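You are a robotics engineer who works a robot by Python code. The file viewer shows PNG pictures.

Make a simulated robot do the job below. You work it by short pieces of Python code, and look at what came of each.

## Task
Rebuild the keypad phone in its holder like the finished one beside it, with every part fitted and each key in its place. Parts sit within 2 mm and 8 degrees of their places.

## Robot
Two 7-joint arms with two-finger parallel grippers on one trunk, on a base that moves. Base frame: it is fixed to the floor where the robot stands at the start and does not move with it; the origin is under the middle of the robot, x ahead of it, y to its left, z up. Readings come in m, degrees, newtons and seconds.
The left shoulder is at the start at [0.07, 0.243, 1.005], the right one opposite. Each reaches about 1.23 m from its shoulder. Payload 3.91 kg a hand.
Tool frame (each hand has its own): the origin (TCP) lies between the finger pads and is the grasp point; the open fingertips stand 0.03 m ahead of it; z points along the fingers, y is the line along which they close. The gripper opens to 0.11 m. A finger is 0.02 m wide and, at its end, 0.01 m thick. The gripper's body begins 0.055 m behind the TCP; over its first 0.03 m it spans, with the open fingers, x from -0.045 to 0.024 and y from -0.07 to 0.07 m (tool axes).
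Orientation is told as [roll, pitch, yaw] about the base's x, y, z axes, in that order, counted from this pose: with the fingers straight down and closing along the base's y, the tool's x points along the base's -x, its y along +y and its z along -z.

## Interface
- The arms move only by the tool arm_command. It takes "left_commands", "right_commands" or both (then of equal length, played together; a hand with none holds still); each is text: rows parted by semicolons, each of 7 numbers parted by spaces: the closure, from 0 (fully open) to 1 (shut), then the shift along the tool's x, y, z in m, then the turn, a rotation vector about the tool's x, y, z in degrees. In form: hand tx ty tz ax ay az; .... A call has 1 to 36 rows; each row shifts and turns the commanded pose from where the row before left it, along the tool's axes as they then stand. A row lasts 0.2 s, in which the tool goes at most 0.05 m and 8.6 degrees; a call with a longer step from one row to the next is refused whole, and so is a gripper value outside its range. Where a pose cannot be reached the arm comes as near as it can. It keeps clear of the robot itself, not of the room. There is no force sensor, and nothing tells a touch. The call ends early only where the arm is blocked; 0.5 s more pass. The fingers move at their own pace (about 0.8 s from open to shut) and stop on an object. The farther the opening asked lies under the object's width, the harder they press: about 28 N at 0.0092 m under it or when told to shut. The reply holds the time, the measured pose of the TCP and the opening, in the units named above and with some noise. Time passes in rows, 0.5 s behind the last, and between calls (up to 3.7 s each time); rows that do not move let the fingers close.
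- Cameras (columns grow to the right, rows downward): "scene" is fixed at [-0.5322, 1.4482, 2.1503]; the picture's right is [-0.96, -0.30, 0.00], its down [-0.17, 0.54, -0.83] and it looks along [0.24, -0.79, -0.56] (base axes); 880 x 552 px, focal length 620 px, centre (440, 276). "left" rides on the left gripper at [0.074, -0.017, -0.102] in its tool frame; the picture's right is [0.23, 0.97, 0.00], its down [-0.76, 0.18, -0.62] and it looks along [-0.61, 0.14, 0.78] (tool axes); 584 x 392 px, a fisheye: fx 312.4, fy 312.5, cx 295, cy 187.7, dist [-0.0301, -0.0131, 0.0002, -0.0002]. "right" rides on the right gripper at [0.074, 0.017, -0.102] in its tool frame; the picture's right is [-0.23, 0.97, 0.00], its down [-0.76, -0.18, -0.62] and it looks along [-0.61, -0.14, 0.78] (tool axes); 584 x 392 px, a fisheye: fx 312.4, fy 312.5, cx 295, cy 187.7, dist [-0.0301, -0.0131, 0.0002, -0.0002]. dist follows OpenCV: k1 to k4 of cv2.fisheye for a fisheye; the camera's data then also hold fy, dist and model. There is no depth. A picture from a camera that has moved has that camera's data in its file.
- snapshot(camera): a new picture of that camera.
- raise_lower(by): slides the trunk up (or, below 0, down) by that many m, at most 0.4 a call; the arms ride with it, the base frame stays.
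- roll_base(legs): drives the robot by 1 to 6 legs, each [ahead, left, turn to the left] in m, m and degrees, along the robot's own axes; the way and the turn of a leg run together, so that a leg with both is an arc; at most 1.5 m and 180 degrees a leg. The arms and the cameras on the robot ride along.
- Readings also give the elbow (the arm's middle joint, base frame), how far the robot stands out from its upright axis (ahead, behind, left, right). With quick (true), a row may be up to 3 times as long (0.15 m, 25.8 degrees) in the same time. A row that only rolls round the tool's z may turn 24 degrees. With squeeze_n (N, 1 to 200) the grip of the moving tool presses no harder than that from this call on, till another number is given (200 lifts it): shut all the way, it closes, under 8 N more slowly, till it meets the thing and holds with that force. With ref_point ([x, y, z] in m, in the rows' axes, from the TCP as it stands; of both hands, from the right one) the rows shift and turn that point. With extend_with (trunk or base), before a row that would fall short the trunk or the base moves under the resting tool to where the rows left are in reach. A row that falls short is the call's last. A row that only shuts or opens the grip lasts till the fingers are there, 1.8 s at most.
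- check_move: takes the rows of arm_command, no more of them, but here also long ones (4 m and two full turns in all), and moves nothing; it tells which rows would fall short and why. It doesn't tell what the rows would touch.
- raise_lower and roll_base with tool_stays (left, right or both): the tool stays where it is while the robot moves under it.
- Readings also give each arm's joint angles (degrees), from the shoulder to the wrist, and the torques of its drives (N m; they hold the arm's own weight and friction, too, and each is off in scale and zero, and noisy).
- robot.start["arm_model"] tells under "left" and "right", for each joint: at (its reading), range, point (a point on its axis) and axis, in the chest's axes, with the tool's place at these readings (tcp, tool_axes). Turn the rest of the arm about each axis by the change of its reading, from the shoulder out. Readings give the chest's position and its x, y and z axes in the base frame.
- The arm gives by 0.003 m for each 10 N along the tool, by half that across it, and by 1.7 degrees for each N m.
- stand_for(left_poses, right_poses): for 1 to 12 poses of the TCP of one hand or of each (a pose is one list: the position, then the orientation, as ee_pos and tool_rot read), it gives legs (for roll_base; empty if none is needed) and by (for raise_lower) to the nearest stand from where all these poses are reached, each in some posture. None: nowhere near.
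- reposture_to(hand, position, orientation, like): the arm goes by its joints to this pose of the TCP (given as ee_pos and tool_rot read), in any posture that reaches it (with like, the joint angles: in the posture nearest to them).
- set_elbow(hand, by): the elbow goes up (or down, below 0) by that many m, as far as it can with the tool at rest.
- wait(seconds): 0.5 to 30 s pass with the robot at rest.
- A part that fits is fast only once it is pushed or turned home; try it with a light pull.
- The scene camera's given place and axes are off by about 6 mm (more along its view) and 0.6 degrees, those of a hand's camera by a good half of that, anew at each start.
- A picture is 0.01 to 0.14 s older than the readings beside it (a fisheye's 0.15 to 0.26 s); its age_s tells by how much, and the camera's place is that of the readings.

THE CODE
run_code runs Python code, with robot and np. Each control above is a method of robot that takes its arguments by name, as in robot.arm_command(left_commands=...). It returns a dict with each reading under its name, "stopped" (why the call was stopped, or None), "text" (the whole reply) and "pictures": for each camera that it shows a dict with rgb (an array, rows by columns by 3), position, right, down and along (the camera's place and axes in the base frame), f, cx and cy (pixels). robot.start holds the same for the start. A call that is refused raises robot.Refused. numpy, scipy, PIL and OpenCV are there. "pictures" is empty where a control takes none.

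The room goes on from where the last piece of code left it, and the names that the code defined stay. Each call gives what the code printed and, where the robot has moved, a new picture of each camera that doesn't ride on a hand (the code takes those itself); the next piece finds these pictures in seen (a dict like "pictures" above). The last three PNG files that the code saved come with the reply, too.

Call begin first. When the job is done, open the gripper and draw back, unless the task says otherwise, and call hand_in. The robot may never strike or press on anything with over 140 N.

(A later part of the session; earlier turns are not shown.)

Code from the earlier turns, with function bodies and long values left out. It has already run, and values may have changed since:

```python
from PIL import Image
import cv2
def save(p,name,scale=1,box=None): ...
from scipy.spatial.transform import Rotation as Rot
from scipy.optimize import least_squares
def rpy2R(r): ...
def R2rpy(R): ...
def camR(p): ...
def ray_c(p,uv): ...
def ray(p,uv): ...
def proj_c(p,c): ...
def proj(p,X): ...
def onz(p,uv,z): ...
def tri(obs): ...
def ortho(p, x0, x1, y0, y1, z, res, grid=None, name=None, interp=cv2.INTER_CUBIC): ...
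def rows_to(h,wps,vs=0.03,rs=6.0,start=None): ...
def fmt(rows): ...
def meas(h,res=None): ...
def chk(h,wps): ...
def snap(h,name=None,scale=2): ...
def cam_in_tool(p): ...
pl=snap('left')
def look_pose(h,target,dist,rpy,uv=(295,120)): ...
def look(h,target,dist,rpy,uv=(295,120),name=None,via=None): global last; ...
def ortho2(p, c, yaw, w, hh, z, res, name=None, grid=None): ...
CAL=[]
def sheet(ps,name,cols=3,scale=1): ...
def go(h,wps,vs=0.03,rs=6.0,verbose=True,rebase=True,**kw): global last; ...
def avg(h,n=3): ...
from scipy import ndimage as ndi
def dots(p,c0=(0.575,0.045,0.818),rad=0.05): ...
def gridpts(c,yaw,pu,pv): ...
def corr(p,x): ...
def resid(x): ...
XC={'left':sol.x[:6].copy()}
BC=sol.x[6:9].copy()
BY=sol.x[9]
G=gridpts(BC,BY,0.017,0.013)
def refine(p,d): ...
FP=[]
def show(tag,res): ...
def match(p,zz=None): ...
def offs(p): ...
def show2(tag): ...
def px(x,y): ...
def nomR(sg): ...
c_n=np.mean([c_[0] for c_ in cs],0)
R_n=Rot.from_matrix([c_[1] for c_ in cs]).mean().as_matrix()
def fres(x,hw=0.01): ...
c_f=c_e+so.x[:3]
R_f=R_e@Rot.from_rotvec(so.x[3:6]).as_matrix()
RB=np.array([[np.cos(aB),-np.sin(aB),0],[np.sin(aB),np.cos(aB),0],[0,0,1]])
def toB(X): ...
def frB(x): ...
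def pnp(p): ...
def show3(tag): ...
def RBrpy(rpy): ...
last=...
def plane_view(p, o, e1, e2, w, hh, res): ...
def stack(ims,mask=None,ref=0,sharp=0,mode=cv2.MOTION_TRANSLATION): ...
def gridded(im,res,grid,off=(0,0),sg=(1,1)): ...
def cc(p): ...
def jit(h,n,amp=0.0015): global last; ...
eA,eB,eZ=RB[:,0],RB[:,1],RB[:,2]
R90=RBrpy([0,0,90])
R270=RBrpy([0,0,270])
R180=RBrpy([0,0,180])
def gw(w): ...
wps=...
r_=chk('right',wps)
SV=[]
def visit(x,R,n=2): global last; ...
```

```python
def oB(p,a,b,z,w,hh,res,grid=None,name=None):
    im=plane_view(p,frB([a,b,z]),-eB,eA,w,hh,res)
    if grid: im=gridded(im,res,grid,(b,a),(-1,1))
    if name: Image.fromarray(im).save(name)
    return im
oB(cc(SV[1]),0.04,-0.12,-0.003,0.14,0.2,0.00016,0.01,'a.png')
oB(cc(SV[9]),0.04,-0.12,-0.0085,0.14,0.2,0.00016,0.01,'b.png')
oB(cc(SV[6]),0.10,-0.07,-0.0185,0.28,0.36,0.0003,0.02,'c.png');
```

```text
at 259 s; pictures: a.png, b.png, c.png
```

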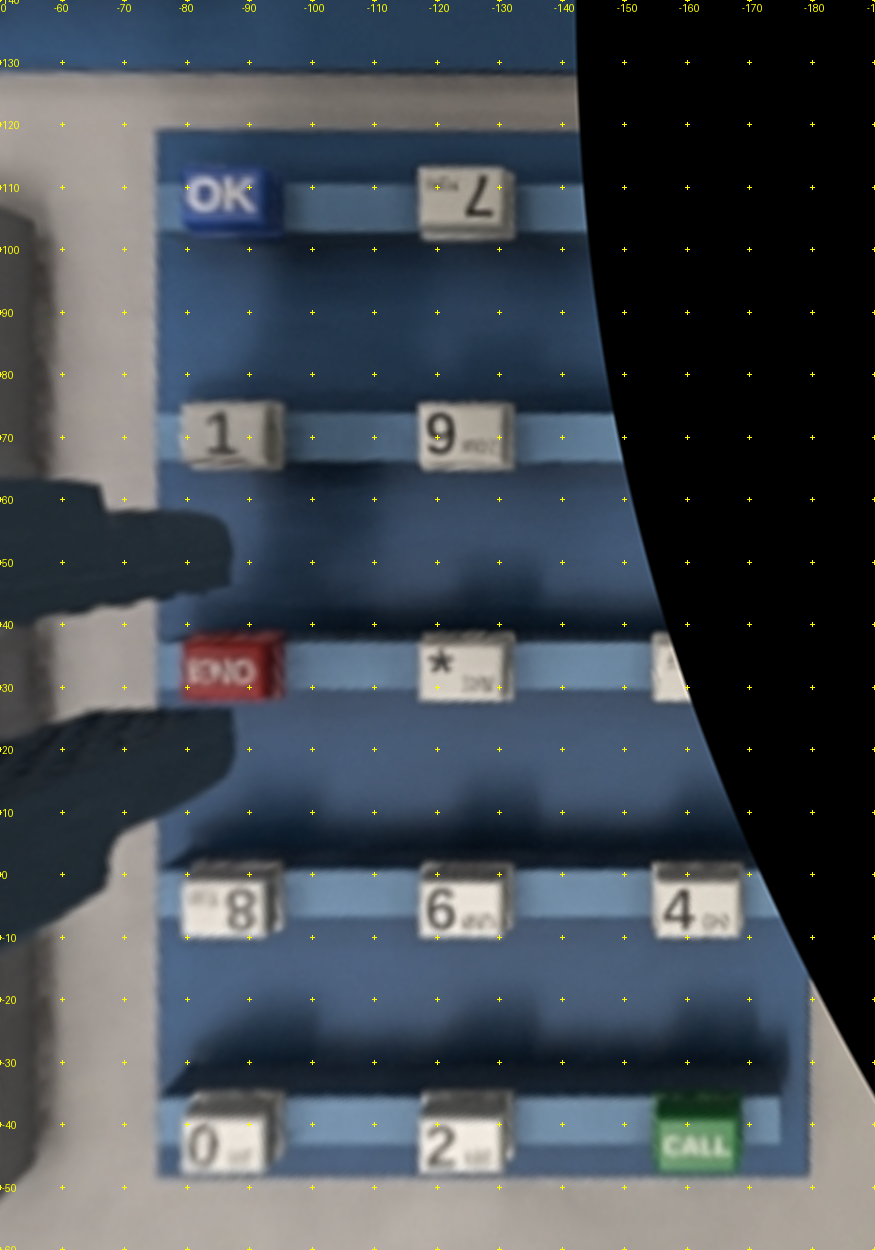

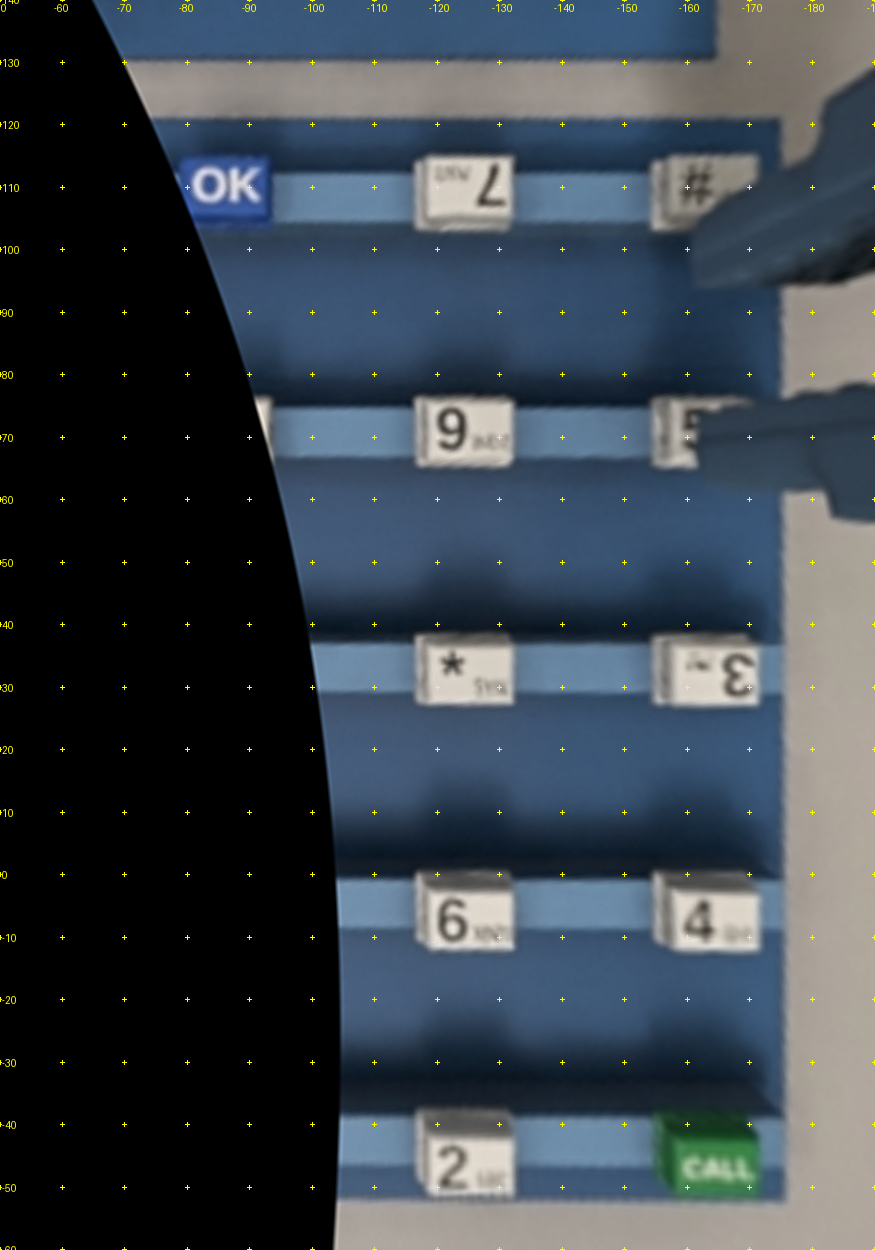

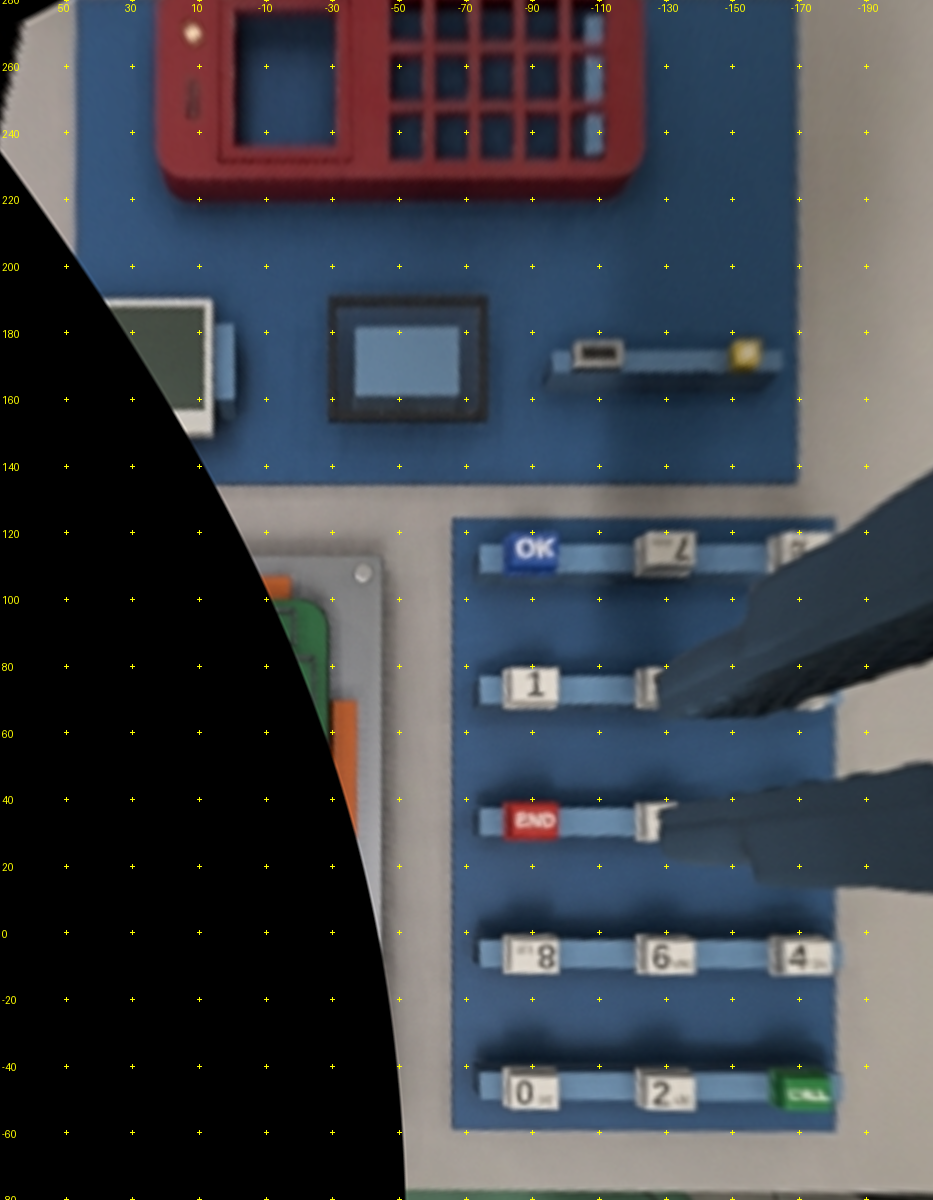

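```python
KEYS=[['OK','7','#'],['1','9','5'],['END','*','3'],['8','6','4'],['0','2','CALL']]
INV={'7','3','8'}
LAY=[['CALL','OK','END'],['1','2','3'],['4','5','6'],['7','8','9'],['*','0','#']]
SRC={k:(i,j) for i,r_ in enumerate(KEYS) for j,k in enumerate(r_)}; DST={k:(i,j) for i,r_ in enumerate(LAY) for j,k in enumerate(r_)}
M=dict(a0=33.1,pa=37.8,b0=-123.8,pb=37.9,kz=-3.0,kha=4.6,khb=6.7,fha=5.5,fhb=7.5,rz=-8.5,rh=4.0,rb0=-71.,rb1=-176.5,
 mz=-18.5,m1a0=-59.,m1a1=124.5,m1b0=-180.5,m1b1=-66.,m2a0=134.8,m2b0=-169.5,m2b1=47.,
 cz=-5.5,sa0=-12.,sa1=65.5,sb=33.5,eb=15.7,ea0=-46.,ea1=101.5,ga0=41.,ga1=44.,gb=11.,sbc=0.)
FE={'g':np.array([0,1.,0]),'mat':np.array([-1.,0,0]),'key':np.array([1,0,-.55]),'OK':np.array([0,-1.35,1]),'CALL':np.array([0,1,-.75]),'or':np.array([1,0,-1.]),'gold':np.array([1.,0,0])}
def seg(side,c,lo,hi,z):
    # side: 'a+','a-','b+','b-'; c: coordinate of the edge; lo..hi along it (mm)
    if side[0]=='a': return np.array([[c,lo,z],[c,hi,z]])
    return np.array([[lo,c,z],[hi,c,z]])
NRM={'a+':[1,0,0],'a-':[-1,0,0],'b+':[0,1,0],'b-':[0,-1,0]}
def keypos(M,k):
    i,j=SRC[k]; return np.array([M['a0']+M['pa']*(2-i),M['b0']+M['pb']*(1-j)])
def key_edges(M,k,a,b,ztop,name=None):
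    E=[]; f=k if k in('OK','CALL') else 'key'; zb=ztop-(M['kz']-M['rz'])
    for sd,sg in(('a+',1),('a-',-1)):
        E.append((name or 'key'+k,sd,f,[seg(sd,a+sg*M['kha'],b-4,b+4,ztop),seg(sd,a+sg*M['fha'],b-4,b+4,zb+1),seg(sd,a+sg*M['fha'],b-4,b+4,zb)],1.5))
    for sd,sg in(('b+',1),('b-',-1)):
        E.append((name or 'key'+k,sd,f,[seg(sd,b+sg*M['khb'],a-2.5,a+2.5,ztop),seg(sd,b+sg*M['fhb'],a-2.5,a+2.5,zb+1),seg(sd,b+sg*M['fhb'],a-2.5,a+2.5,zb)],1.25))
    return E
def edges(M,keys):
    E=[]
    for i in range(5):
        a=M['a0']+M['pa']*(2-i)
        for sd,sg in(('a+',1),('a-',-1)):
            for lo,hi in((-111,-99),(-149,-137)): E.append(('rail',sd,'g',[seg(sd,a+sg*M['rh'],lo,hi,M['rz'])],2))
    for k in keys:
        a,b=keypos(M,k); E+=key_edges(M,k,a,b,M['kz'])
    def box(n,sd,f,c,lo,hi,z,t,st): E.append((n,sd,f,[seg(sd,c,lo,hi,z),seg(sd,c,lo,hi,z-t)],st))
    box('m1','a-','mat',M['m1a0'],-175,-72,M['mz'],1,4); box('m1','a+','mat',M['m1a1'],-175,-72,M['mz'],1,4)
    for lo in(-34,4,42,80):
        box('m1','b-','mat',M['m1b0'],lo+4,lo+16,M['mz'],1,3); box('m1','b+','mat',M['m1b1'],lo+4,lo+16,M['mz'],1,3)
    box('m2','a-','mat',M['m2a0'],-165,-50,M['mz'],1,4); box('m2','b-','mat',M['m2b0'],140,240,M['mz'],1,4)
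    for sd,sg in(('b+',1),('b-',-1)):
        box('cl',sd,'or',M['sbc']+sg*M['sb'],-9,62,M['cz'],2.7,3)
        box('cl','a-','or',M['sa0'],sg*30,sg*32.3,M['cz'],2.7,0.8); box('cl','a+','or',M['sa1'],sg*30,sg*32.3,M['cz'],2.7,0.8)
        box('cl',sd,'or',M['sbc']+sg*M['eb'],-45,-43,M['cz'],2.7,0.7); box('cl',sd,'or',M['sbc']+sg*M['eb'],98.5,100.5,M['cz'],2.7,0.7)
        E.append(('gold',sd,'gold',[seg(sd,sg*M['gb'],42.2,42.8,0)],0.3))
    box('cl','a-','or',M['ea0'],-13,13,M['cz'],2.7,2); box('cl','a+','or',M['ea1'],-13,13,M['cz'],2.7,2)
    E.append(('gold','a-','gold',[seg('a-',M['ga0'],-9,9,0)],1.5)); E.append(('gold','a+','gold',[seg('a+',M['ga1'],-9,9,0)],1.5))
    return E
def camB(q):
    return toB(q['position'])*1e3, RB.T@camR(q)
def pB(cam,X): return proj_c(pl,(X-cam[0])@cam[1])
def movecam(cam,x,c=None):
    dR=Rot.from_rotvec(np.radians(x[3:6])).as_matrix(); return cam[0]+x[:3],dR@cam[1]
BODY=np.zeros((392,584),np.uint8); cv2.fillPoly(BODY,[np.array([[50,235],[68,195],[100,195],[200,213],[300,232],[400,245],[490,252],[510,310],[530,392],[30,392]])],1)
yy,xx=np.mgrid[:392,:584]; BODY[np.hypot(xx-295,yy-188)>318]=1; BODY[:3]=1; BODY[:,:4]=1; BODY[:,-4:]=1
def occl(w):
    m=BODY.copy()
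    for sy in(-1,1):
        for (z0,z1,t0,t1) in((0.031,0.008,0.0105,0.012),(0.010,-0.03,0.015,0.02),(-0.03,-0.06,0.03,0.03)):
            P_=np.array([[sx*0.011,sy*(w/2+d),z] for sx in(-1,1) for z,t in((z0,t0),(z1,t1)) for d in(-0.0005,t)])
            cv2.fillConvexPoly(m,cv2.convexHull(proj_c(pl,(P_-c_f)@R_f).round().astype(np.int32)),1)
    return cv2.dilate(m,np.ones((5,5),np.uint8))
def measure(p,cam,E,rng=3.0,mask=None,thr=4):
    mask=occl(p['w']) if mask is None else mask; img=p['rgb'].astype(np.float32); F={}; out=[]
    ss=np.arange(-rng-2,rng+2.01,0.25)
    for ei,(n,sd,f,cands,st) in enumerate(E):
        nr=np.array(NRM[sd] if isinstance(sd,str) else sd,float); mid=np.array([c_.mean(0) for c_ in cands])
        hz=cam[0][2]-mid[:,2]; g0=cam[0]+(mid-cam[0])*(hz[0]/hz)[:,None]; ci=int(np.argmax(g0@nr)); sg_=cands[ci]
        Ln=np.linalg.norm(sg_[1]-sg_[0]); t=np.linspace(0,1,max(2,int(round(Ln/st))+1)); X=sg_[0]+t[:,None]*(sg_[1]-sg_[0])
        uv=pB(cam,X); tg=pB(cam,X+(sg_[1]-sg_[0])/Ln*0.3)-uv; tg/=np.linalg.norm(tg,axis=1)[:,None]
        nn=np.c_[-tg[:,1],tg[:,0]]; nn*=np.sign(((pB(cam,X+nr*0.3)-uv)*nn).sum(1))[:,None]
        ok=(uv[:,0]>4)&(uv[:,0]<579)&(uv[:,1]>4)&(uv[:,1]<387)
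        ok[ok]&=mask[uv[ok,1].round().astype(int),uv[ok,0].round().astype(int)]==0
        if not ok.any(): continue
        if f not in F: F[f]=(img@FE[f]).astype(np.float32)
        t,uv,tg,nn=t[ok],uv[ok],tg[ok],nn[ok]; pr=0
        for dt in(-1,0,1):
            Q=(uv[:,None]+ss[None,:,None]*nn[:,None]+dt*tg[:,None]).astype(np.float32); pr=pr+cv2.remap(F[f],Q[...,0],Q[...,1],cv2.INTER_CUBIC)/3
        gr=-ndi.gaussian_filter1d(pr,2.5,axis=1,order=1,mode='nearest')*4
        for k in range(len(t)):
            g_=gr[k]; j=8+int(np.argmax(g_[8:-8]*np.exp(-0.5*(ss[8:-8]/rng/1.2)**2)))
            while 8<j<len(ss)-9 and g_[j+1]>g_[j]: j+=1
            while 8<j<len(ss)-9 and g_[j-1]>g_[j]: j-=1
            if j<=8 or j>=len(ss)-9 or g_[j]<thr: continue
            s_=ss[j]+0.25*0.5*(g_[j-1]-g_[j+1])/(g_[j-1]-2*g_[j]+g_[j+1]-1e-9)
            out.append((ei,ci,t[k],*(uv[k]+s_*nn[k]),*nn[k],g_[j]))
    return np.array(out).reshape(-1,8)
def epack(E):
    A=np.zeros((len(E),4,2,3))
    for i,e in enumerate(E): A[i,:len(e[3])]=e[3]
    return A
def eres(cam,A,m):
    S=A[m[:,0].astype(int),m[:,1].astype(int)]; X=S[:,0]+m[:,2:3]*(S[:,1]-S[:,0])
    return ((pB(cam,X)-m[:,3:5])*m[:,5:7]).sum(1)
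GB=toB(G)*1e3
def dots_near(p,cam,idx,mask):
    d=dots(p,tuple(BC),0.05) if len(idx) else []
    if len(d)==0: return np.zeros(0,int),np.zeros((0,2))
    uv=pB(cam,GB[idx]); D=np.linalg.norm(uv[:,None]-d[None],axis=2); j=D.argmin(1); ok=D.min(1)<7
    md=cv2.dilate(mask,np.ones((11,11),np.uint8)); ok&=md[d[j,1].round().astype(int),d[j,0].round().astype(int)]==0
    return np.array(idx)[ok],d[j[ok]]
def locate(p,keys,dotidx,cam=None,rngs=(6,3,2),skip=(),extra=None):
    cam0=camB(cc(p)); cam=cam or cam0; E=[e for e in edges(M,keys) if e[0] not in skip]+(extra or []); A=epack(E); mask=occl(p['w'])
    if 'mask' in p: mask=mask|p['mask']
    di,dd=dots_near(p,cam,dotidx,mask)
    x=np.r_[cam[0]-cam0[0],Rot.from_matrix(cam[1]@cam0[1].T).as_rotvec(degrees=True)]
    for rg in rngs:
        m=measure(p,cam,E,rg,mask)
        def f(x):
            c_=movecam(cam0,x); r1=eres(c_,A,m)/0.4; r2=(pB(c_,GB[di])-dd).ravel()/0.12
            sc=rg/2; r1=np.sign(r1)*sc*np.sqrt(np.log1p((r1/sc)**2)); r2=np.sign(r2)*2*sc*np.sqrt(np.log1p((r2/2/sc)**2))
            return np.r_[r1,r2,x[:3]/2,x[3:]/0.15]
        so=least_squares(f,x,x_scale=[1,1,1,.3,.3,.3]); x=so.x; cam=movecam(cam0,x)
    r1=eres(cam,A,m)
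    p['cam']=cam; p['loc']=dict(x=x,n=len(m),nd=len(di),mad=np.median(abs(r1)) if len(m) else 0,m=m,di=di,dd=dd,E=E,J=so.jac)
    return cam
for p in CAL: p['w']=0.11
VW=SV+CAL
for p in VW:
    locate(p,list(SRC),list(range(15))); l_=p['loc']; print(p['id'],l_['x'].round(2),l_['n'],l_['nd'],round(l_['mad'],2))
def draw(p,name,scale=3,box=(0,0,584,270)):
    im=cv2.resize(p['rgb'],None,fx=scale,fy=scale,interpolation=cv2.INTER_CUBIC); m=p['loc']['m']; r1=eres(p['cam'],epack(p['loc']['E']),m)
    for row,r_ in zip(m,r1): cv2.circle(im,tuple(((row[3:5]+.5)*scale-.5).round().astype(int)),1,(0,255,0) if abs(r_)<0.6 else (255,0,0),-1)
    for d in p['loc']['dd']: cv2.circle(im,tuple(((d+.5)*scale-.5).round().astype(int)),2,(0,0,255),-1)
    mk=cv2.resize(occl(p['w']),None,fx=scale,fy=scale,interpolation=cv2.INTER_NEAREST); im[mk>0,0]+=30
    Image.fromarray(im[box[1]*scale:box[3]*scale,box[0]*scale:box[2]*scale]).save(name)
draw(SV[1],'a.png'); draw(SV[5],'b.png')
```

```text
74 [ 0. -0. -0. -0. -0. -0.] 91 11 1.48
75 [ 0. -0. -0. -0. -0. -0.] 467 1 0.67
76 [ 0. -0.  0. -0. -0. -0.] 316 0 1.04
77 [-0. -0.  0. -0.  0.  0.] 391 0 0.96
78 [ 0. -0. -0. -0. -0. -0.] 191 0 0.64
79 [ 0. -0.  0.  0.  0. -0.] 108 1 1.44
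80 [ 0. -0.  0. -0. -0.  0.] 470 0 0.38
81 [-0.  0. -0.  0.  0. -0.] 272 0 1.03
82 [-0.  0. -0.  0.  0. -0.] 506 0 0.8
83 [ 0.  0. -0.  0. -0. -0.] 432 0 0.28
84 [-0.  0.  0.  0.  0. -0.] 16 0 0.86
85 [ 0.  0. -0.  0. -0.  0.] 489 0 0.66
14 [ 0. -0.  0. -0. -0. -0.] 328 15 0.83
16 [ 0.  0. -0.  0.  0.  0.] 233 15 0.97
18 [-0.  0.  0.  0.  0. -0.] 189 15 0.91
20 [ 0. -0. -0. -0.  0. -0.] 257 15 1.5
22 [ 0. -0. -0. -0. -0. -0.] 84 15 1.09
24 [-0.  0.  0.  0.  0. -0.] 115 15 1.06
26 [-0. -0.  0. -0.  0. -0.] 106 15 0.98
28 [-0.  0.  0.  0.  0. -0.] 202 15 0.51
30 [ 0. -0. -0. -0. -0. -0.] 230 15 1.51
32 [-0. -0.  0. -0.  0. -0.] 493 15 1.37
34 [-0. -0.  0. -0.  0. -0.] 414 15 1.09
36 [-0. -0.  0. -0.  0. -0.] 136 15 1.01
38 [-0.  0. -0.  0.  0. -0.] 158 15 0.54
at 259 s; pictures: a.png, b.png
```

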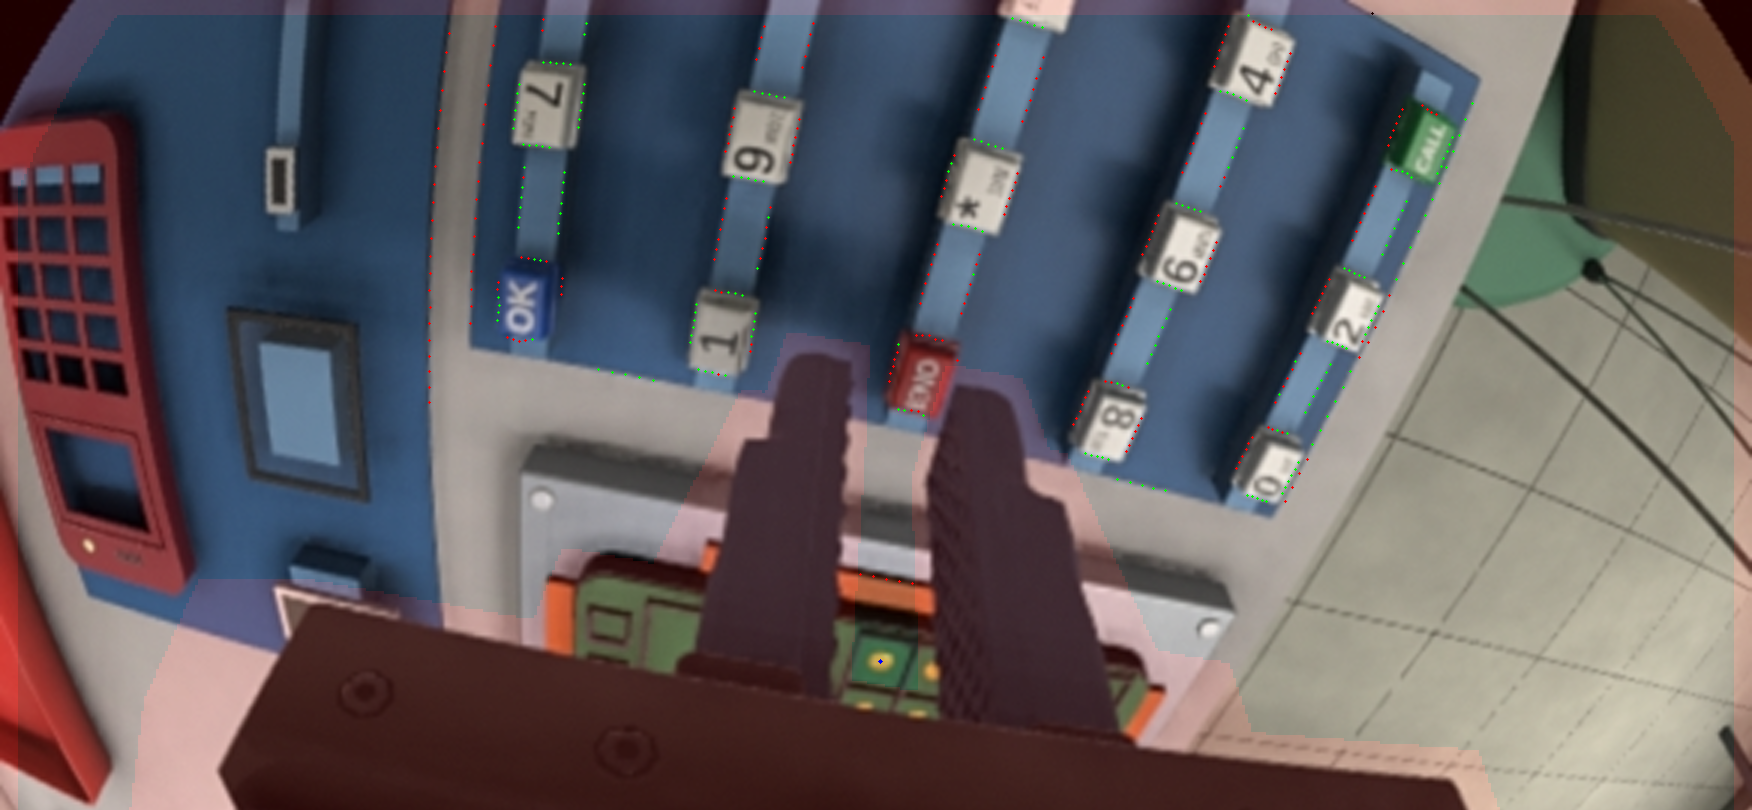

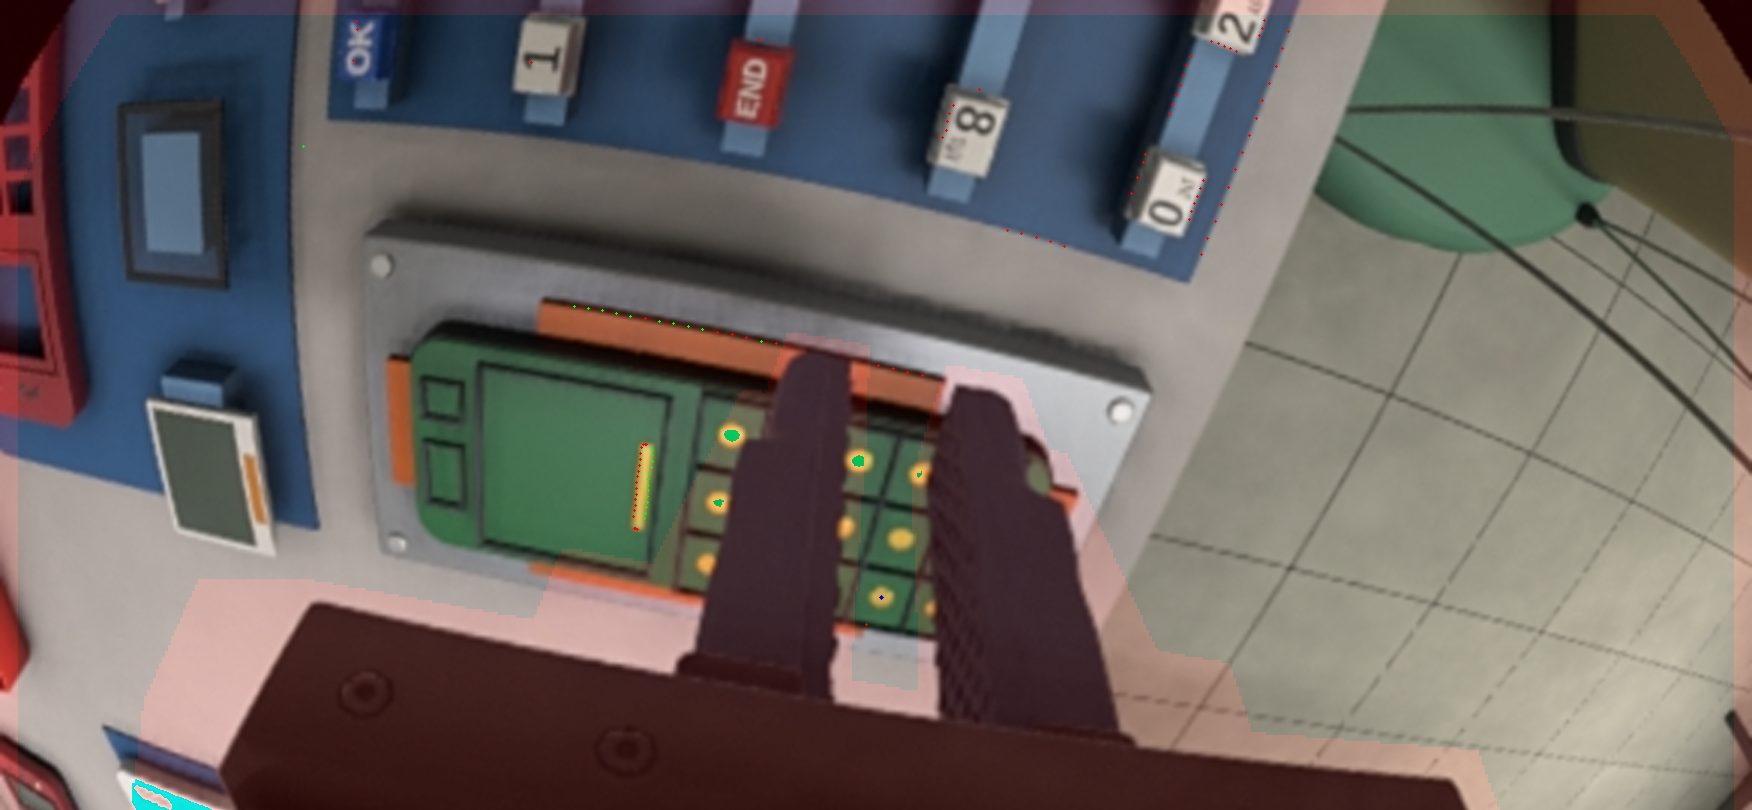

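```python
BODY=np.zeros((392,584),np.uint8); cv2.fillPoly(BODY,[np.array([[55,235],[72,225],[103,200],[200,216],[300,232],[400,246],[488,256],[506,310],[530,392],[30,392]])],1)
BODY[np.hypot(xx-295,yy-188)>318]=1; BODY[:2]=1; BODY[:,:3]=1; BODY[:,-3:]=1
_oc={}
def occl(w):
    k=round(w*2000)
    if k in _oc: return _oc[k]
    m=BODY.copy()
    for sy in(-1,1):
        for (z0,z1,t0,t1) in((0.030,0.008,0.009,0.010),(0.008,-0.05,0.013,0.0155)):
            P_=np.array([[sx*0.010,sy*(w/2+d),z] for sx in(-1,1) for z,t in((z0,t0),(z1,t1)) for d in(0.0002,t)])
            cv2.fillConvexPoly(m,cv2.convexHull(proj_c(pl,(P_-c_f)@R_f).round().astype(np.int32)),1)
    _oc[k]=cv2.dilate(m,np.ones((5,5),np.uint8)); return _oc[k]
def gn(f,x,steps,it=8):
    x=np.array(x,float)
    for i in range(it):
        r_,w=f(x); J=np.stack([(f(x+np.eye(len(x))[k]*steps[k])[0]-r_)/steps[k] for k in range(len(x))],1)
        H=J.T@(J*w[:,None]); dx=-np.linalg.solve(H,J.T@(w*r_)); x+=dx
        if np.max(abs(dx)/steps)<0.2: break
    return x,H
def dots_near(p,cam,idx,mask):
    d=dots(p,tuple(BC),0.05) if len(idx) else []
    if len(d)==0: return np.zeros(0,int),np.zeros((0,2))
    uv=pB(cam,GB[idx]); D=np.linalg.norm(uv[:,None]-d[None],axis=2); j=D.argmin(1); ok=D.min(1)<9
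    md=cv2.dilate(mask,np.ones((9,9),np.uint8)); ok&=md[d[j,1].round().astype(int),d[j,0].round().astype(int)]==0
    return np.array(idx)[ok],d[j[ok]]
def locate(p,keys,dotidx,cam=None,rngs=(7,4,2),skip=(),extra=None):
    cam0=camB(cc(p)); cam=cam or cam0; E=[e for e in edges(M,keys) if e[0] not in skip]+(extra or []); A=epack(E); mask=occl(p['w'])
    if 'mask' in p: mask=mask|p['mask']
    di,dd=dots_near(p,cam,dotidx,mask)
    x=np.r_[cam[0]-cam0[0],Rot.from_matrix(cam[1]@cam0[1].T).as_rotvec(degrees=True)]
    for rg in rngs:
        m=measure(p,cam,E,rg,mask)
        def f(x):
            c_=movecam(cam0,x); r1=eres(c_,A,m)/0.5; r2=(pB(c_,GB[di])-dd).ravel()/0.12; sc=rg/2
            return np.r_[r1,r2,x[:3]/2,x[3:]/0.15],np.r_[1/(1+(r1/sc)**2),1/(1+(r2/sc/3)**2),np.ones(6)]
        x,H=gn(f,x,np.array([.01]*3+[.003]*3)); cam=movecam(cam0,x)
    r1=eres(cam,A,m)
    p['cam']=cam; p['loc']=dict(x=x,n=len(m),nd=len(di),mad=np.median(abs(r1)) if len(m) else 0,m=m,di=di,dd=dd,E=E,H=H,cam0=cam0)
    return cam
for p in VW:
    locate(p,list(SRC),list(range(15))); l_=p['loc']; print(p['id'],l_['x'].round(2),l_['n'],l_['nd'],round(l_['mad'],2))
```

```text
74 [ 1.16  1.08  2.18 -0.63  0.09 -0.13] 112 12 0.71
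75 [ 1.94  0.17 -0.88 -0.    0.51  0.15] 480 1 0.25
76 [ 2.66 -1.74 -0.59 -0.05  0.51  0.17] 545 0 0.24
77 [ 0.81  0.77 -1.89 -0.18  0.7   0.1 ] 539 0 0.3
78 [ 3.87  1.66 -1.58 -0.27  0.49  0.33] 462 0 0.3
79 [-0.07 -0.21 -1.29 -0.06  0.52 -0.8 ] 217 2 0.46
80 [ 0.26 -0.86 -0.01  0.12  0.04  0.07] 496 0 0.17
81 [-1.68 -0.17 -1.02  0.12 -0.19  0.06] 428 0 0.2
82 [-1.08 -0.44 -0.63  0.16 -0.17  0.05] 535 0 0.18
83 [ 0.14 -0.88  0.14  0.34  0.02 -0.02] 440 0 0.24
84 [ 2.22  0.58 -0.14  0.43  0.04  0.1 ] 355 0 0.25
85 [-0.89 -0.9  -0.82  0.28 -0.18  0.07] 537 0 0.24
14 [ 4.2   0.12  0.34 -0.03  0.96 -0.72] 480 15 0.49
16 [ 2.82 -0.54  1.3   0.46  0.91 -0.44] 396 15 0.36
18 [ 0.72  1.15 -0.19 -0.21  0.31 -0.44] 283 15 0.47
20 [ 2.49 -0.61 -0.17 -0.02  0.7  -0.6 ] 380 15 0.47
22 [ 0.64  0.66  0.75 -0.44  0.1  -0.01] 123 15 0.92
24 [-0.59  0.22 -0.51 -0.03  0.07 -0.05] 134 15 1.55
26 [ 1.04  2.37 -0.67 -0.84  0.4  -0.24] 157 15 0.46
28 [-0.67  0.99  0.26 -0.18  0.02 -0.59] 347 15 0.49
30 [ 0.78  0.84 -1.41 -0.7   0.22 -0.6 ] 515 15 0.45
32 [ 3.52  0.45 -0.95 -0.32  0.7  -0.61] 547 15 0.32
34 [ 1.79  0.97 -1.85 -0.46  0.4  -0.49] 533 15 0.29
36 [ 1.76  0.27 -0.05 -0.13  0.46 -0.49] 184 15 0.76
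38 [ 3.25  0.26 -1.83  0.04  0.91 -0.68] 319 15 0.48
at 259 s; pictures: none, as the robot has not moved
```

```python
def BA(VW,names,keys,iters=4,rg=3,didx=list(range(15)),sp=0.9,sr=0.15):
    global M,BC,BY,RB,G,eA,eB,eZ
    nM=len(names); nG=10; nV=len(VW); M0=dict(M)
    for it in range(iters):
        E=edges(M,keys); A=epack(E); dA=[]
        for n in names:
            M2=dict(M); M2[n]+=0.01; dA.append(epack(edges(M2,keys)))
        N=nM+nG+6*nV; H=np.zeros((N,N)); g=np.zeros(N); tot=[]
        for vi,p in enumerate(VW):
            cam=p['cam']; mask=occl(p['w']); m=measure(p,cam,E,rg,mask); di,dd=dots_near(p,cam,didx,mask)
            def ri(c_,A_): return np.r_[eres(c_,A_,m)/0.5,(pB(c_,GB[di])-dd).ravel()/0.12]
            r_=ri(cam,A); w=1/(1+(r_/np.r_[np.ones(len(m)),3*np.ones(2*len(di))]/(rg/2))**2); tot.append(np.median(abs(r_[:len(m)]))*0.5)
            J=np.stack([(ri(cam,a_)-r_)/0.01 for a_ in dA]+[(ri(movecam(cam,np.eye(6)[k]*0.003),A)-r_)/0.003 for k in range(6)],1)
            ix=np.r_[np.arange(nM),nM+nG+6*vi+np.arange(6)]
            H[np.ix_(ix,ix)]+=J.T@(J*w[:,None]); g[ix]+=J.T@(w*r_)
            def rp(y):
                xc=XC['left']+np.r_[y[:3]*1e-3,np.radians(y[3:6])]; q=corr(p,xc)
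                Rb=Rot.from_euler('z',BY+y[9],degrees=True).as_matrix(); t0=(q['position']-BC-y[6:9]*1e-3)@Rb*1e3; R0_=Rb.T@camR(q)
                c_=movecam(cam,y[10:]); return np.r_[(c_[0]-t0)/sp,Rot.from_matrix(c_[1]@R0_.T).as_rotvec(degrees=True)/sr]
            r_=rp(np.zeros(16)); J=np.stack([(rp(np.eye(16)[k]*0.003)-r_)/0.003 for k in range(16)],1); p['pr']=r_*np.r_[[sp]*3,[sr]*3]
            ix=np.r_[nM+np.arange(nG),nM+nG+6*vi+np.arange(6)]; H[np.ix_(ix,ix)]+=J.T@J; g[ix]+=J.T@r_
            p['loc']=dict(m=m,E=E,di=di,dd=dd)
        H[np.arange(nM),np.arange(nM)]+=1/4; g[:nM]+=np.array([M[n]-M0[n] for n in names])/4
        dx=-np.linalg.solve(H,g)
        for n,d in zip(names,dx): M[n]+=d
        y=dx[nM:nM+nG]; XC['left']=XC['left']+np.r_[y[:3]*1e-3,np.radians(y[3:6])]; BC=BC+y[6:9]*1e-3; BY+=y[9]
        RB=Rot.from_euler('z',BY,degrees=True).as_matrix(); eA,eB,eZ=RB.T; G=gridpts(BC,BY,0.017,0.013)
        for vi,p in enumerate(VW): p['cam']=movecam(p['cam'],dx[nM+nG+6*vi:][:6])
        print(it,np.round(np.mean(tot),3),np.round(abs(dx).max(),3))
    sd=np.sqrt(np.diag(np.linalg.inv(H)))
    print({n:(round(M[n],2),round(s_,2)) for n,s_ in zip(names,sd)}); print(XC['left'][:3]*1e3,np.degrees(XC['left'][3:]),BC,BY,sd[nM:nM+nG])
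names=[n for n in M if n not in('rb0','rb1')]
BA(VW,names,list(SRC),6,4); BA(VW,names,list(SRC),3,2)
for p in VW: print(p['id'],p['pr'].round(2),np.round(np.median(abs(eres(p['cam'],epack(edges(M,list(SRC))),p['loc']['m']))),2))
draw(SV[0],'a.png'); draw(SV[8],'b.png')
```

```text
0 0.552 4.043
1 0.128 0.411
2 0.117 0.06
3 0.116 0.017
4 0.116 0.008
5 0.116 0.003
{'a0': (np.float64(35.05), np.float64(0.03)), 'pa': (np.float64(37.99), np.float64(0.02)), 'b0': (np.float64(-123.1), np.float64(0.05)), 'pb': (np.float64(38.07), np.float64(0.02)), 'kz': (np.float64(-3.45), np.float64(0.08)), 'kha': (np.float64(4.88), np.float64(0.02)), 'khb': (np.float64(6.7), np.float64(0.03)), 'fha': (np.float64(5.43), np.float64(0.01)), 'fhb': (np.float64(7.3), np.float64(0.02)), 'rz': (np.float64(-8.86), np.float64(0.07)), 'rh': (np.float64(3.95), np.float64(0.01)), 'mz': (np.float64(-19.56), np.float64(0.07)), 'm1a0': (np.float64(-57.9), np.float64(0.05)), 'm1a1': (np.float64(128.04), np.float64(0.07)), 'm1b0': (np.float64(-181.17), np.float64(0.09)), 'm1b1': (np.float64(-65.2), np.float64(0.03)), 'm2a0': (np.float64(138.28), np.float64(0.07)), 'm2b0': (np.float64(-170.04), np.float64(0.09)), 'm2b1': (np.float64(47.0), np.float64(2.0)), 'cz': (np.float64(-5.33), np.float64(0.05)), 'sa0': (np.float64(-12.73), np.float64(0.03)), 'sa1': (np.float64(68.95), np.float64(0.04)), 'sb': (np.float64(35.15), np.float64(0.02)), 'eb': (np.float64(16.16), np.float64(0.03)), 'ea0': (np.float64(-48.05), np.float64(0.04)), 'ea1': (np.float64(104.2), np.float64(0.05)), 'ga0': (np.float64(41.14), np.float64(0.03)), 'ga1': (np.float64(43.8), np.float64(0.03)), 'gb': (np.float64(10.98), np.float64(0.04)), 'sbc': (np.float64(-0.04), np.float64(0.01))}
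[-0.5687  0.091  -5.0134] [-0.3959  0.0259 -0.0722] [0.5795 0.0427 0.8203] -22.56007669890969 [0.2077 0.5523 0.8399 0.0344 0.0672 0.0964 0.2192 0.1896 0.9874 0.1107]
0 0.114 0.218
1 0.109 0.129
2 0.107 0.073
{'a0': (np.float64(35.04), np.float64(0.03)), 'pa': (np.float64(37.97), np.float64(0.02)), 'b0': (np.float64(-123.1), np.float64(0.05)), 'pb': (np.float64(38.07), np.float64(0.02)), 'kz': (np.float64(-3.37), np.float64(0.08)), 'kha': (np.float64(4.89), np.float64(0.02)), 'khb': (np.float64(6.7), np.float64(0.03)), 'fha': (np.float64(5.46), np.float64(0.01)), 'fhb': (np.float64(7.35), np.float64(0.02)), 'rz': (np.float64(-8.76), np.float64(0.07)), 'rh': (np.float64(3.95), np.float64(0.01)), 'mz': (np.float64(-19.48), np.float64(0.08)), 'm1a0': (np.float64(-57.86), np.float64(0.05)), 'm1a1': (np.float64(127.99), np.float64(0.07)), 'm1b0': (np.float64(-181.14), np.float64(0.09)), 'm1b1': (np.float64(-65.18), np.float64(0.03)), 'm2a0': (np.float64(138.24), np.float64(0.07)), 'm2b0': (np.float64(-170.04), np.float64(0.09)), 'm2b1': (np.float64(47.0), np.float64(2.0)), 'cz': (np.float64(-5.42), np.float64(0.05)), 'sa0': (np.float64(-12.75), np.float64(0.03)), 'sa1': (np.float64(68.97), np.float64(0.04)), 'sb': (np.float64(35.17), np.float64(0.02)), 'eb': (np.float64(16.19), np.float64(0.03)), 'ea0': (np.float64(-48.07), np.float64(0.04)), 'ea1': (np.float64(104.25), np.float64(0.05)), 'ga0': (np.float64(41.15), np.float64(0.03)), 'ga1': (np.float64(43.8), np.float64(0.03)), 'gb': (np.float64(10.98), np.float64(0.04)), 'sbc': (np.float64(-0.05), np.float64(0.01))}
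[-0.5765  0.0685 -5.0274] [-0.4075  0.0286 -0.0807] [0.5795 0.0427 0.8203] -22.546456053755715 [0.208  0.5531 0.841  0.0346 0.0674 0.0966 0.2196 0.19   0.9887 0.111 ]
74 [ 0.68 -0.56  0.02  0.04  0.11 -0.05] 0.14
75 [ 0.33  0.38  0.23 -0.02 -0.08  0.05] 0.15
76 [ 0.44 -0.8   0.52 -0.15 -0.    0.04] 0.13
77 [-1.35 -0.4  -0.24 -0.08  0.   -0.06] 0.14
78 [ 0.69  0.77 -0.37 -0.12 -0.1   0.03] 0.11
79 [-0.51 -0.34 -0.25  0.09  0.04 -0.06] 0.11
80 [ 0.36 -0.04  1.27 -0.05  0.08  0.05] 0.1
81 [-0.78  0.62  0.15  0.05 -0.04  0.  ] 0.09
82 [-0.63  0.97  0.11 -0.03  0.09 -0.06] 0.11
83 [-0.8  -0.45  1.23 -0.02 -0.1  -0.02] 0.09
84 [ 0.92  1.46  0.49  0.07  0.03 -0.03] 0.08
85 [-0.28 -1.    0.24  0.07 -0.06  0.02] 0.11
14 [ 0.57  0.16  0.38  0.    0.07 -0.1 ] 0.11
16 [ 0.76  0.47 -0.16  0.01  0.02  0.07] 0.11
18 [-0.16  0.72 -0.86 -0.01  0.06  0.03] 0.09
20 [ 0.79 -0.3   0.7   0.01 -0.04 -0.04] 0.07
22 [ 0.07 -0.7  -0.27  0.1   0.06  0.01] 0.12
24 [-0.19 -0.18 -0.22 -0.    0.06 -0.02] 0.07
26 [-0.51 -0.76 -0.43  0.07  0.08 -0.05] 0.07
28 [-0.21  1.25 -0.55  0.    0.08  0.04] 0.08
30 [ 0.21 -0.3   0.1   0.01  0.1  -0.02] 0.12
32 [ 0.2  -0.55 -0.28 -0.08  0.04  0.06] 0.1
34 [-0.61 -0.39 -0.5  -0.04 -0.04  0.11] 0.09
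36 [-0.17 -0.46  0.46  0.03  0.01 -0.01] 0.16
38 [ 0.17  0.42 -1.76 -0.07  0.27  0.04] 0.11
at 259 s; pictures: a.png, b.png
```

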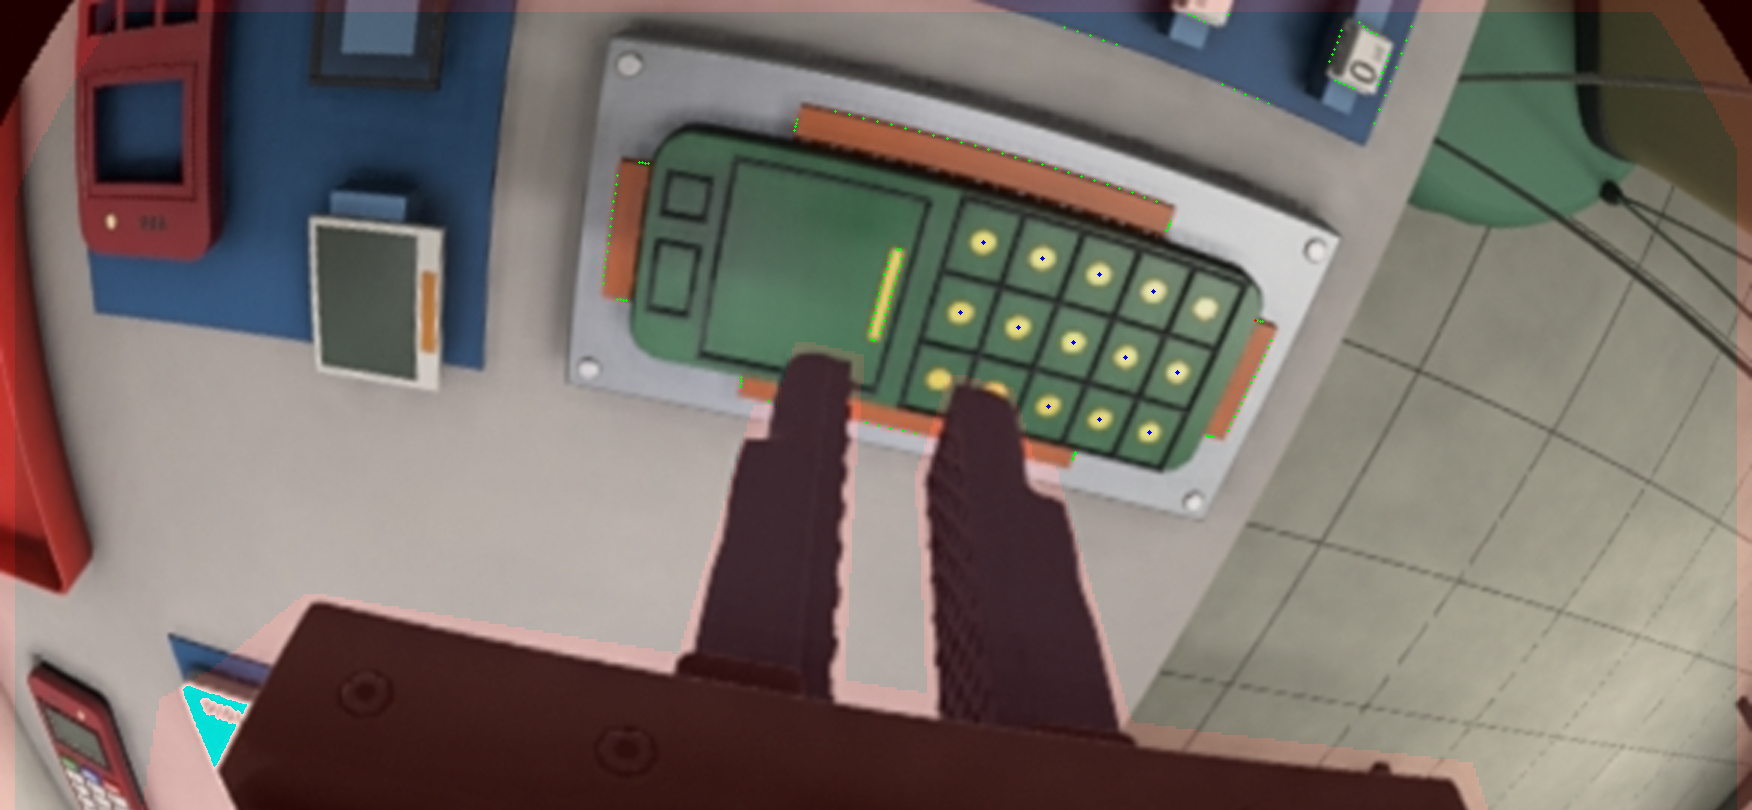

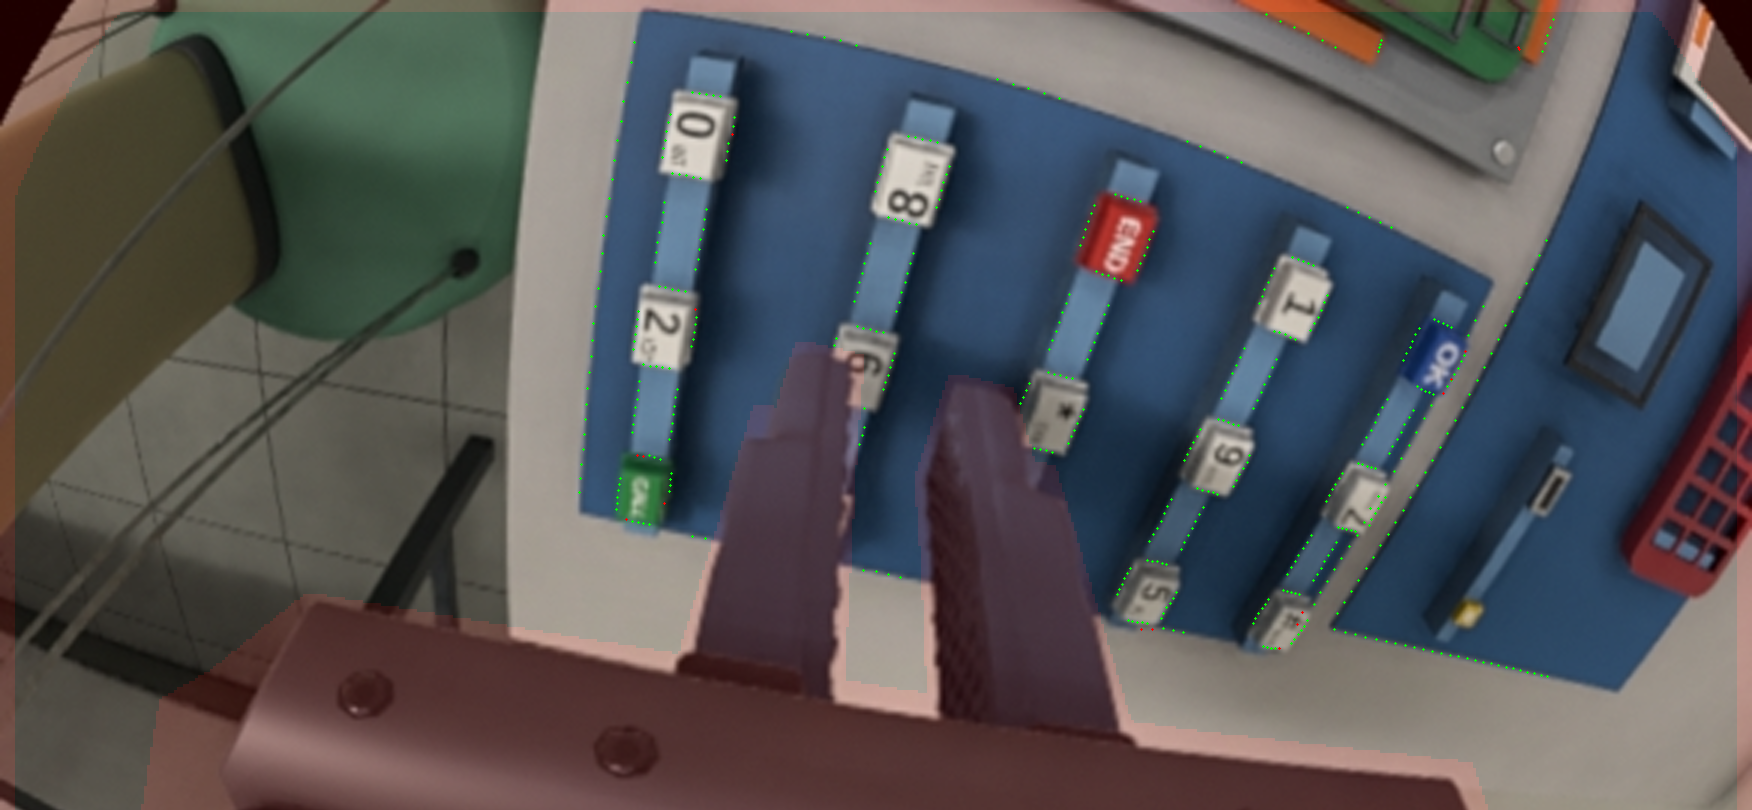

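```python
c_e=c_n+R_n@XC['left'][:3]; R_e=R_n@Rot.from_rotvec(XC['left'][3:]).as_matrix(); print(c_e,c_f,Rot.from_matrix(R_e.T@R_f).as_rotvec(degrees=True))
FE['dark']=np.array([-1/3,-1/3,-1/3])
def fedges(w,hw,gap):
    E=[]; w=w*1e3
    for sy in(-1,1):
        y=sy*(w+gap)/2
        E.append(('end',[1,0,0],'dark',[np.array([[hw,y+sy*1.0,30],[hw,y+sy*3.5,30]])],0.5))
        if sy==1 or w>70:
            if w>5: E.append(('tipx',[0,-sy,0],'dark',[np.array([[hw-2,y,30],[-hw+2,y,30]])],1.5))
    return E
camT=(c_f*1e3,R_f); x=np.r_[np.zeros(3),9.4,1.5]
for it in range(3):
    cam=(c_e*1e3+x[:3],R_e)
    ms=[measure(p,cam,fedges(p['w'],*x[3:]),4 if it==0 else 2,np.zeros_like(BODY)) for p in FP]
    so=least_squares(lambda x:np.r_[np.concatenate([eres((c_e*1e3+x[:3],R_e),epack(fedges(p['w'],*x[3:])),m) for p,m in zip(FP,ms) if len(m)]),(x[3]-10)*3],x+0.01,loss='soft_l1',f_scale=0.3); x=so.x
    print(x,so.fun.std(),[len(m) for m in ms])
for p,m in zip(FP,ms):
    r_=eres((c_e*1e3+x[:3],R_e),epack(fedges(p['w'],*x[3:])),m); print(p['w'],[(int(e),round(r_[m[:,0]==e].mean(),2)) for e in np.unique(m[:,0])])
```

```text
[ 0.0766 -0.0183 -0.1058] [ 0.0757 -0.018  -0.1046] [ 0.2089 -0.175   0.0373]
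[ 0.1643 -0.169   0.7064  9.9999  1.4293] 0.1631661870381721 [34, 34, 23, 23, 23, 12]
[ 0.1603 -0.166   0.7064 10.      1.429 ] 0.15820783303063524 [36, 36, 24, 24, 24, 12]
[ 0.1602 -0.1668  0.7078 10.      1.4268] 0.1591060660687751 [36, 36, 24, 24, 24, 12]
0.1098 [(0, np.float64(0.07)), (1, np.float64(0.16)), (2, np.float64(-0.04)), (3, np.float64(-0.03))]
0.0771 [(0, np.float64(0.03)), (1, np.float64(-0.16)), (2, np.float64(0.02)), (3, np.float64(-0.15))]
0.0438 [(0, np.float64(-0.0)), (1, np.float64(-0.03)), (2, np.float64(0.22))]
0.0201 [(0, np.float64(0.01)), (1, np.float64(0.04)), (2, np.float64(-0.01))]
0.0081 [(0, np.float64(0.05)), (1, np.float64(-0.01)), (2, np.float64(-0.03))]
0.0 [(0, np.float64(-0.22)), (1, np.float64(-0.01))]
at 259 s; pictures: none, as the robot has not moved
```

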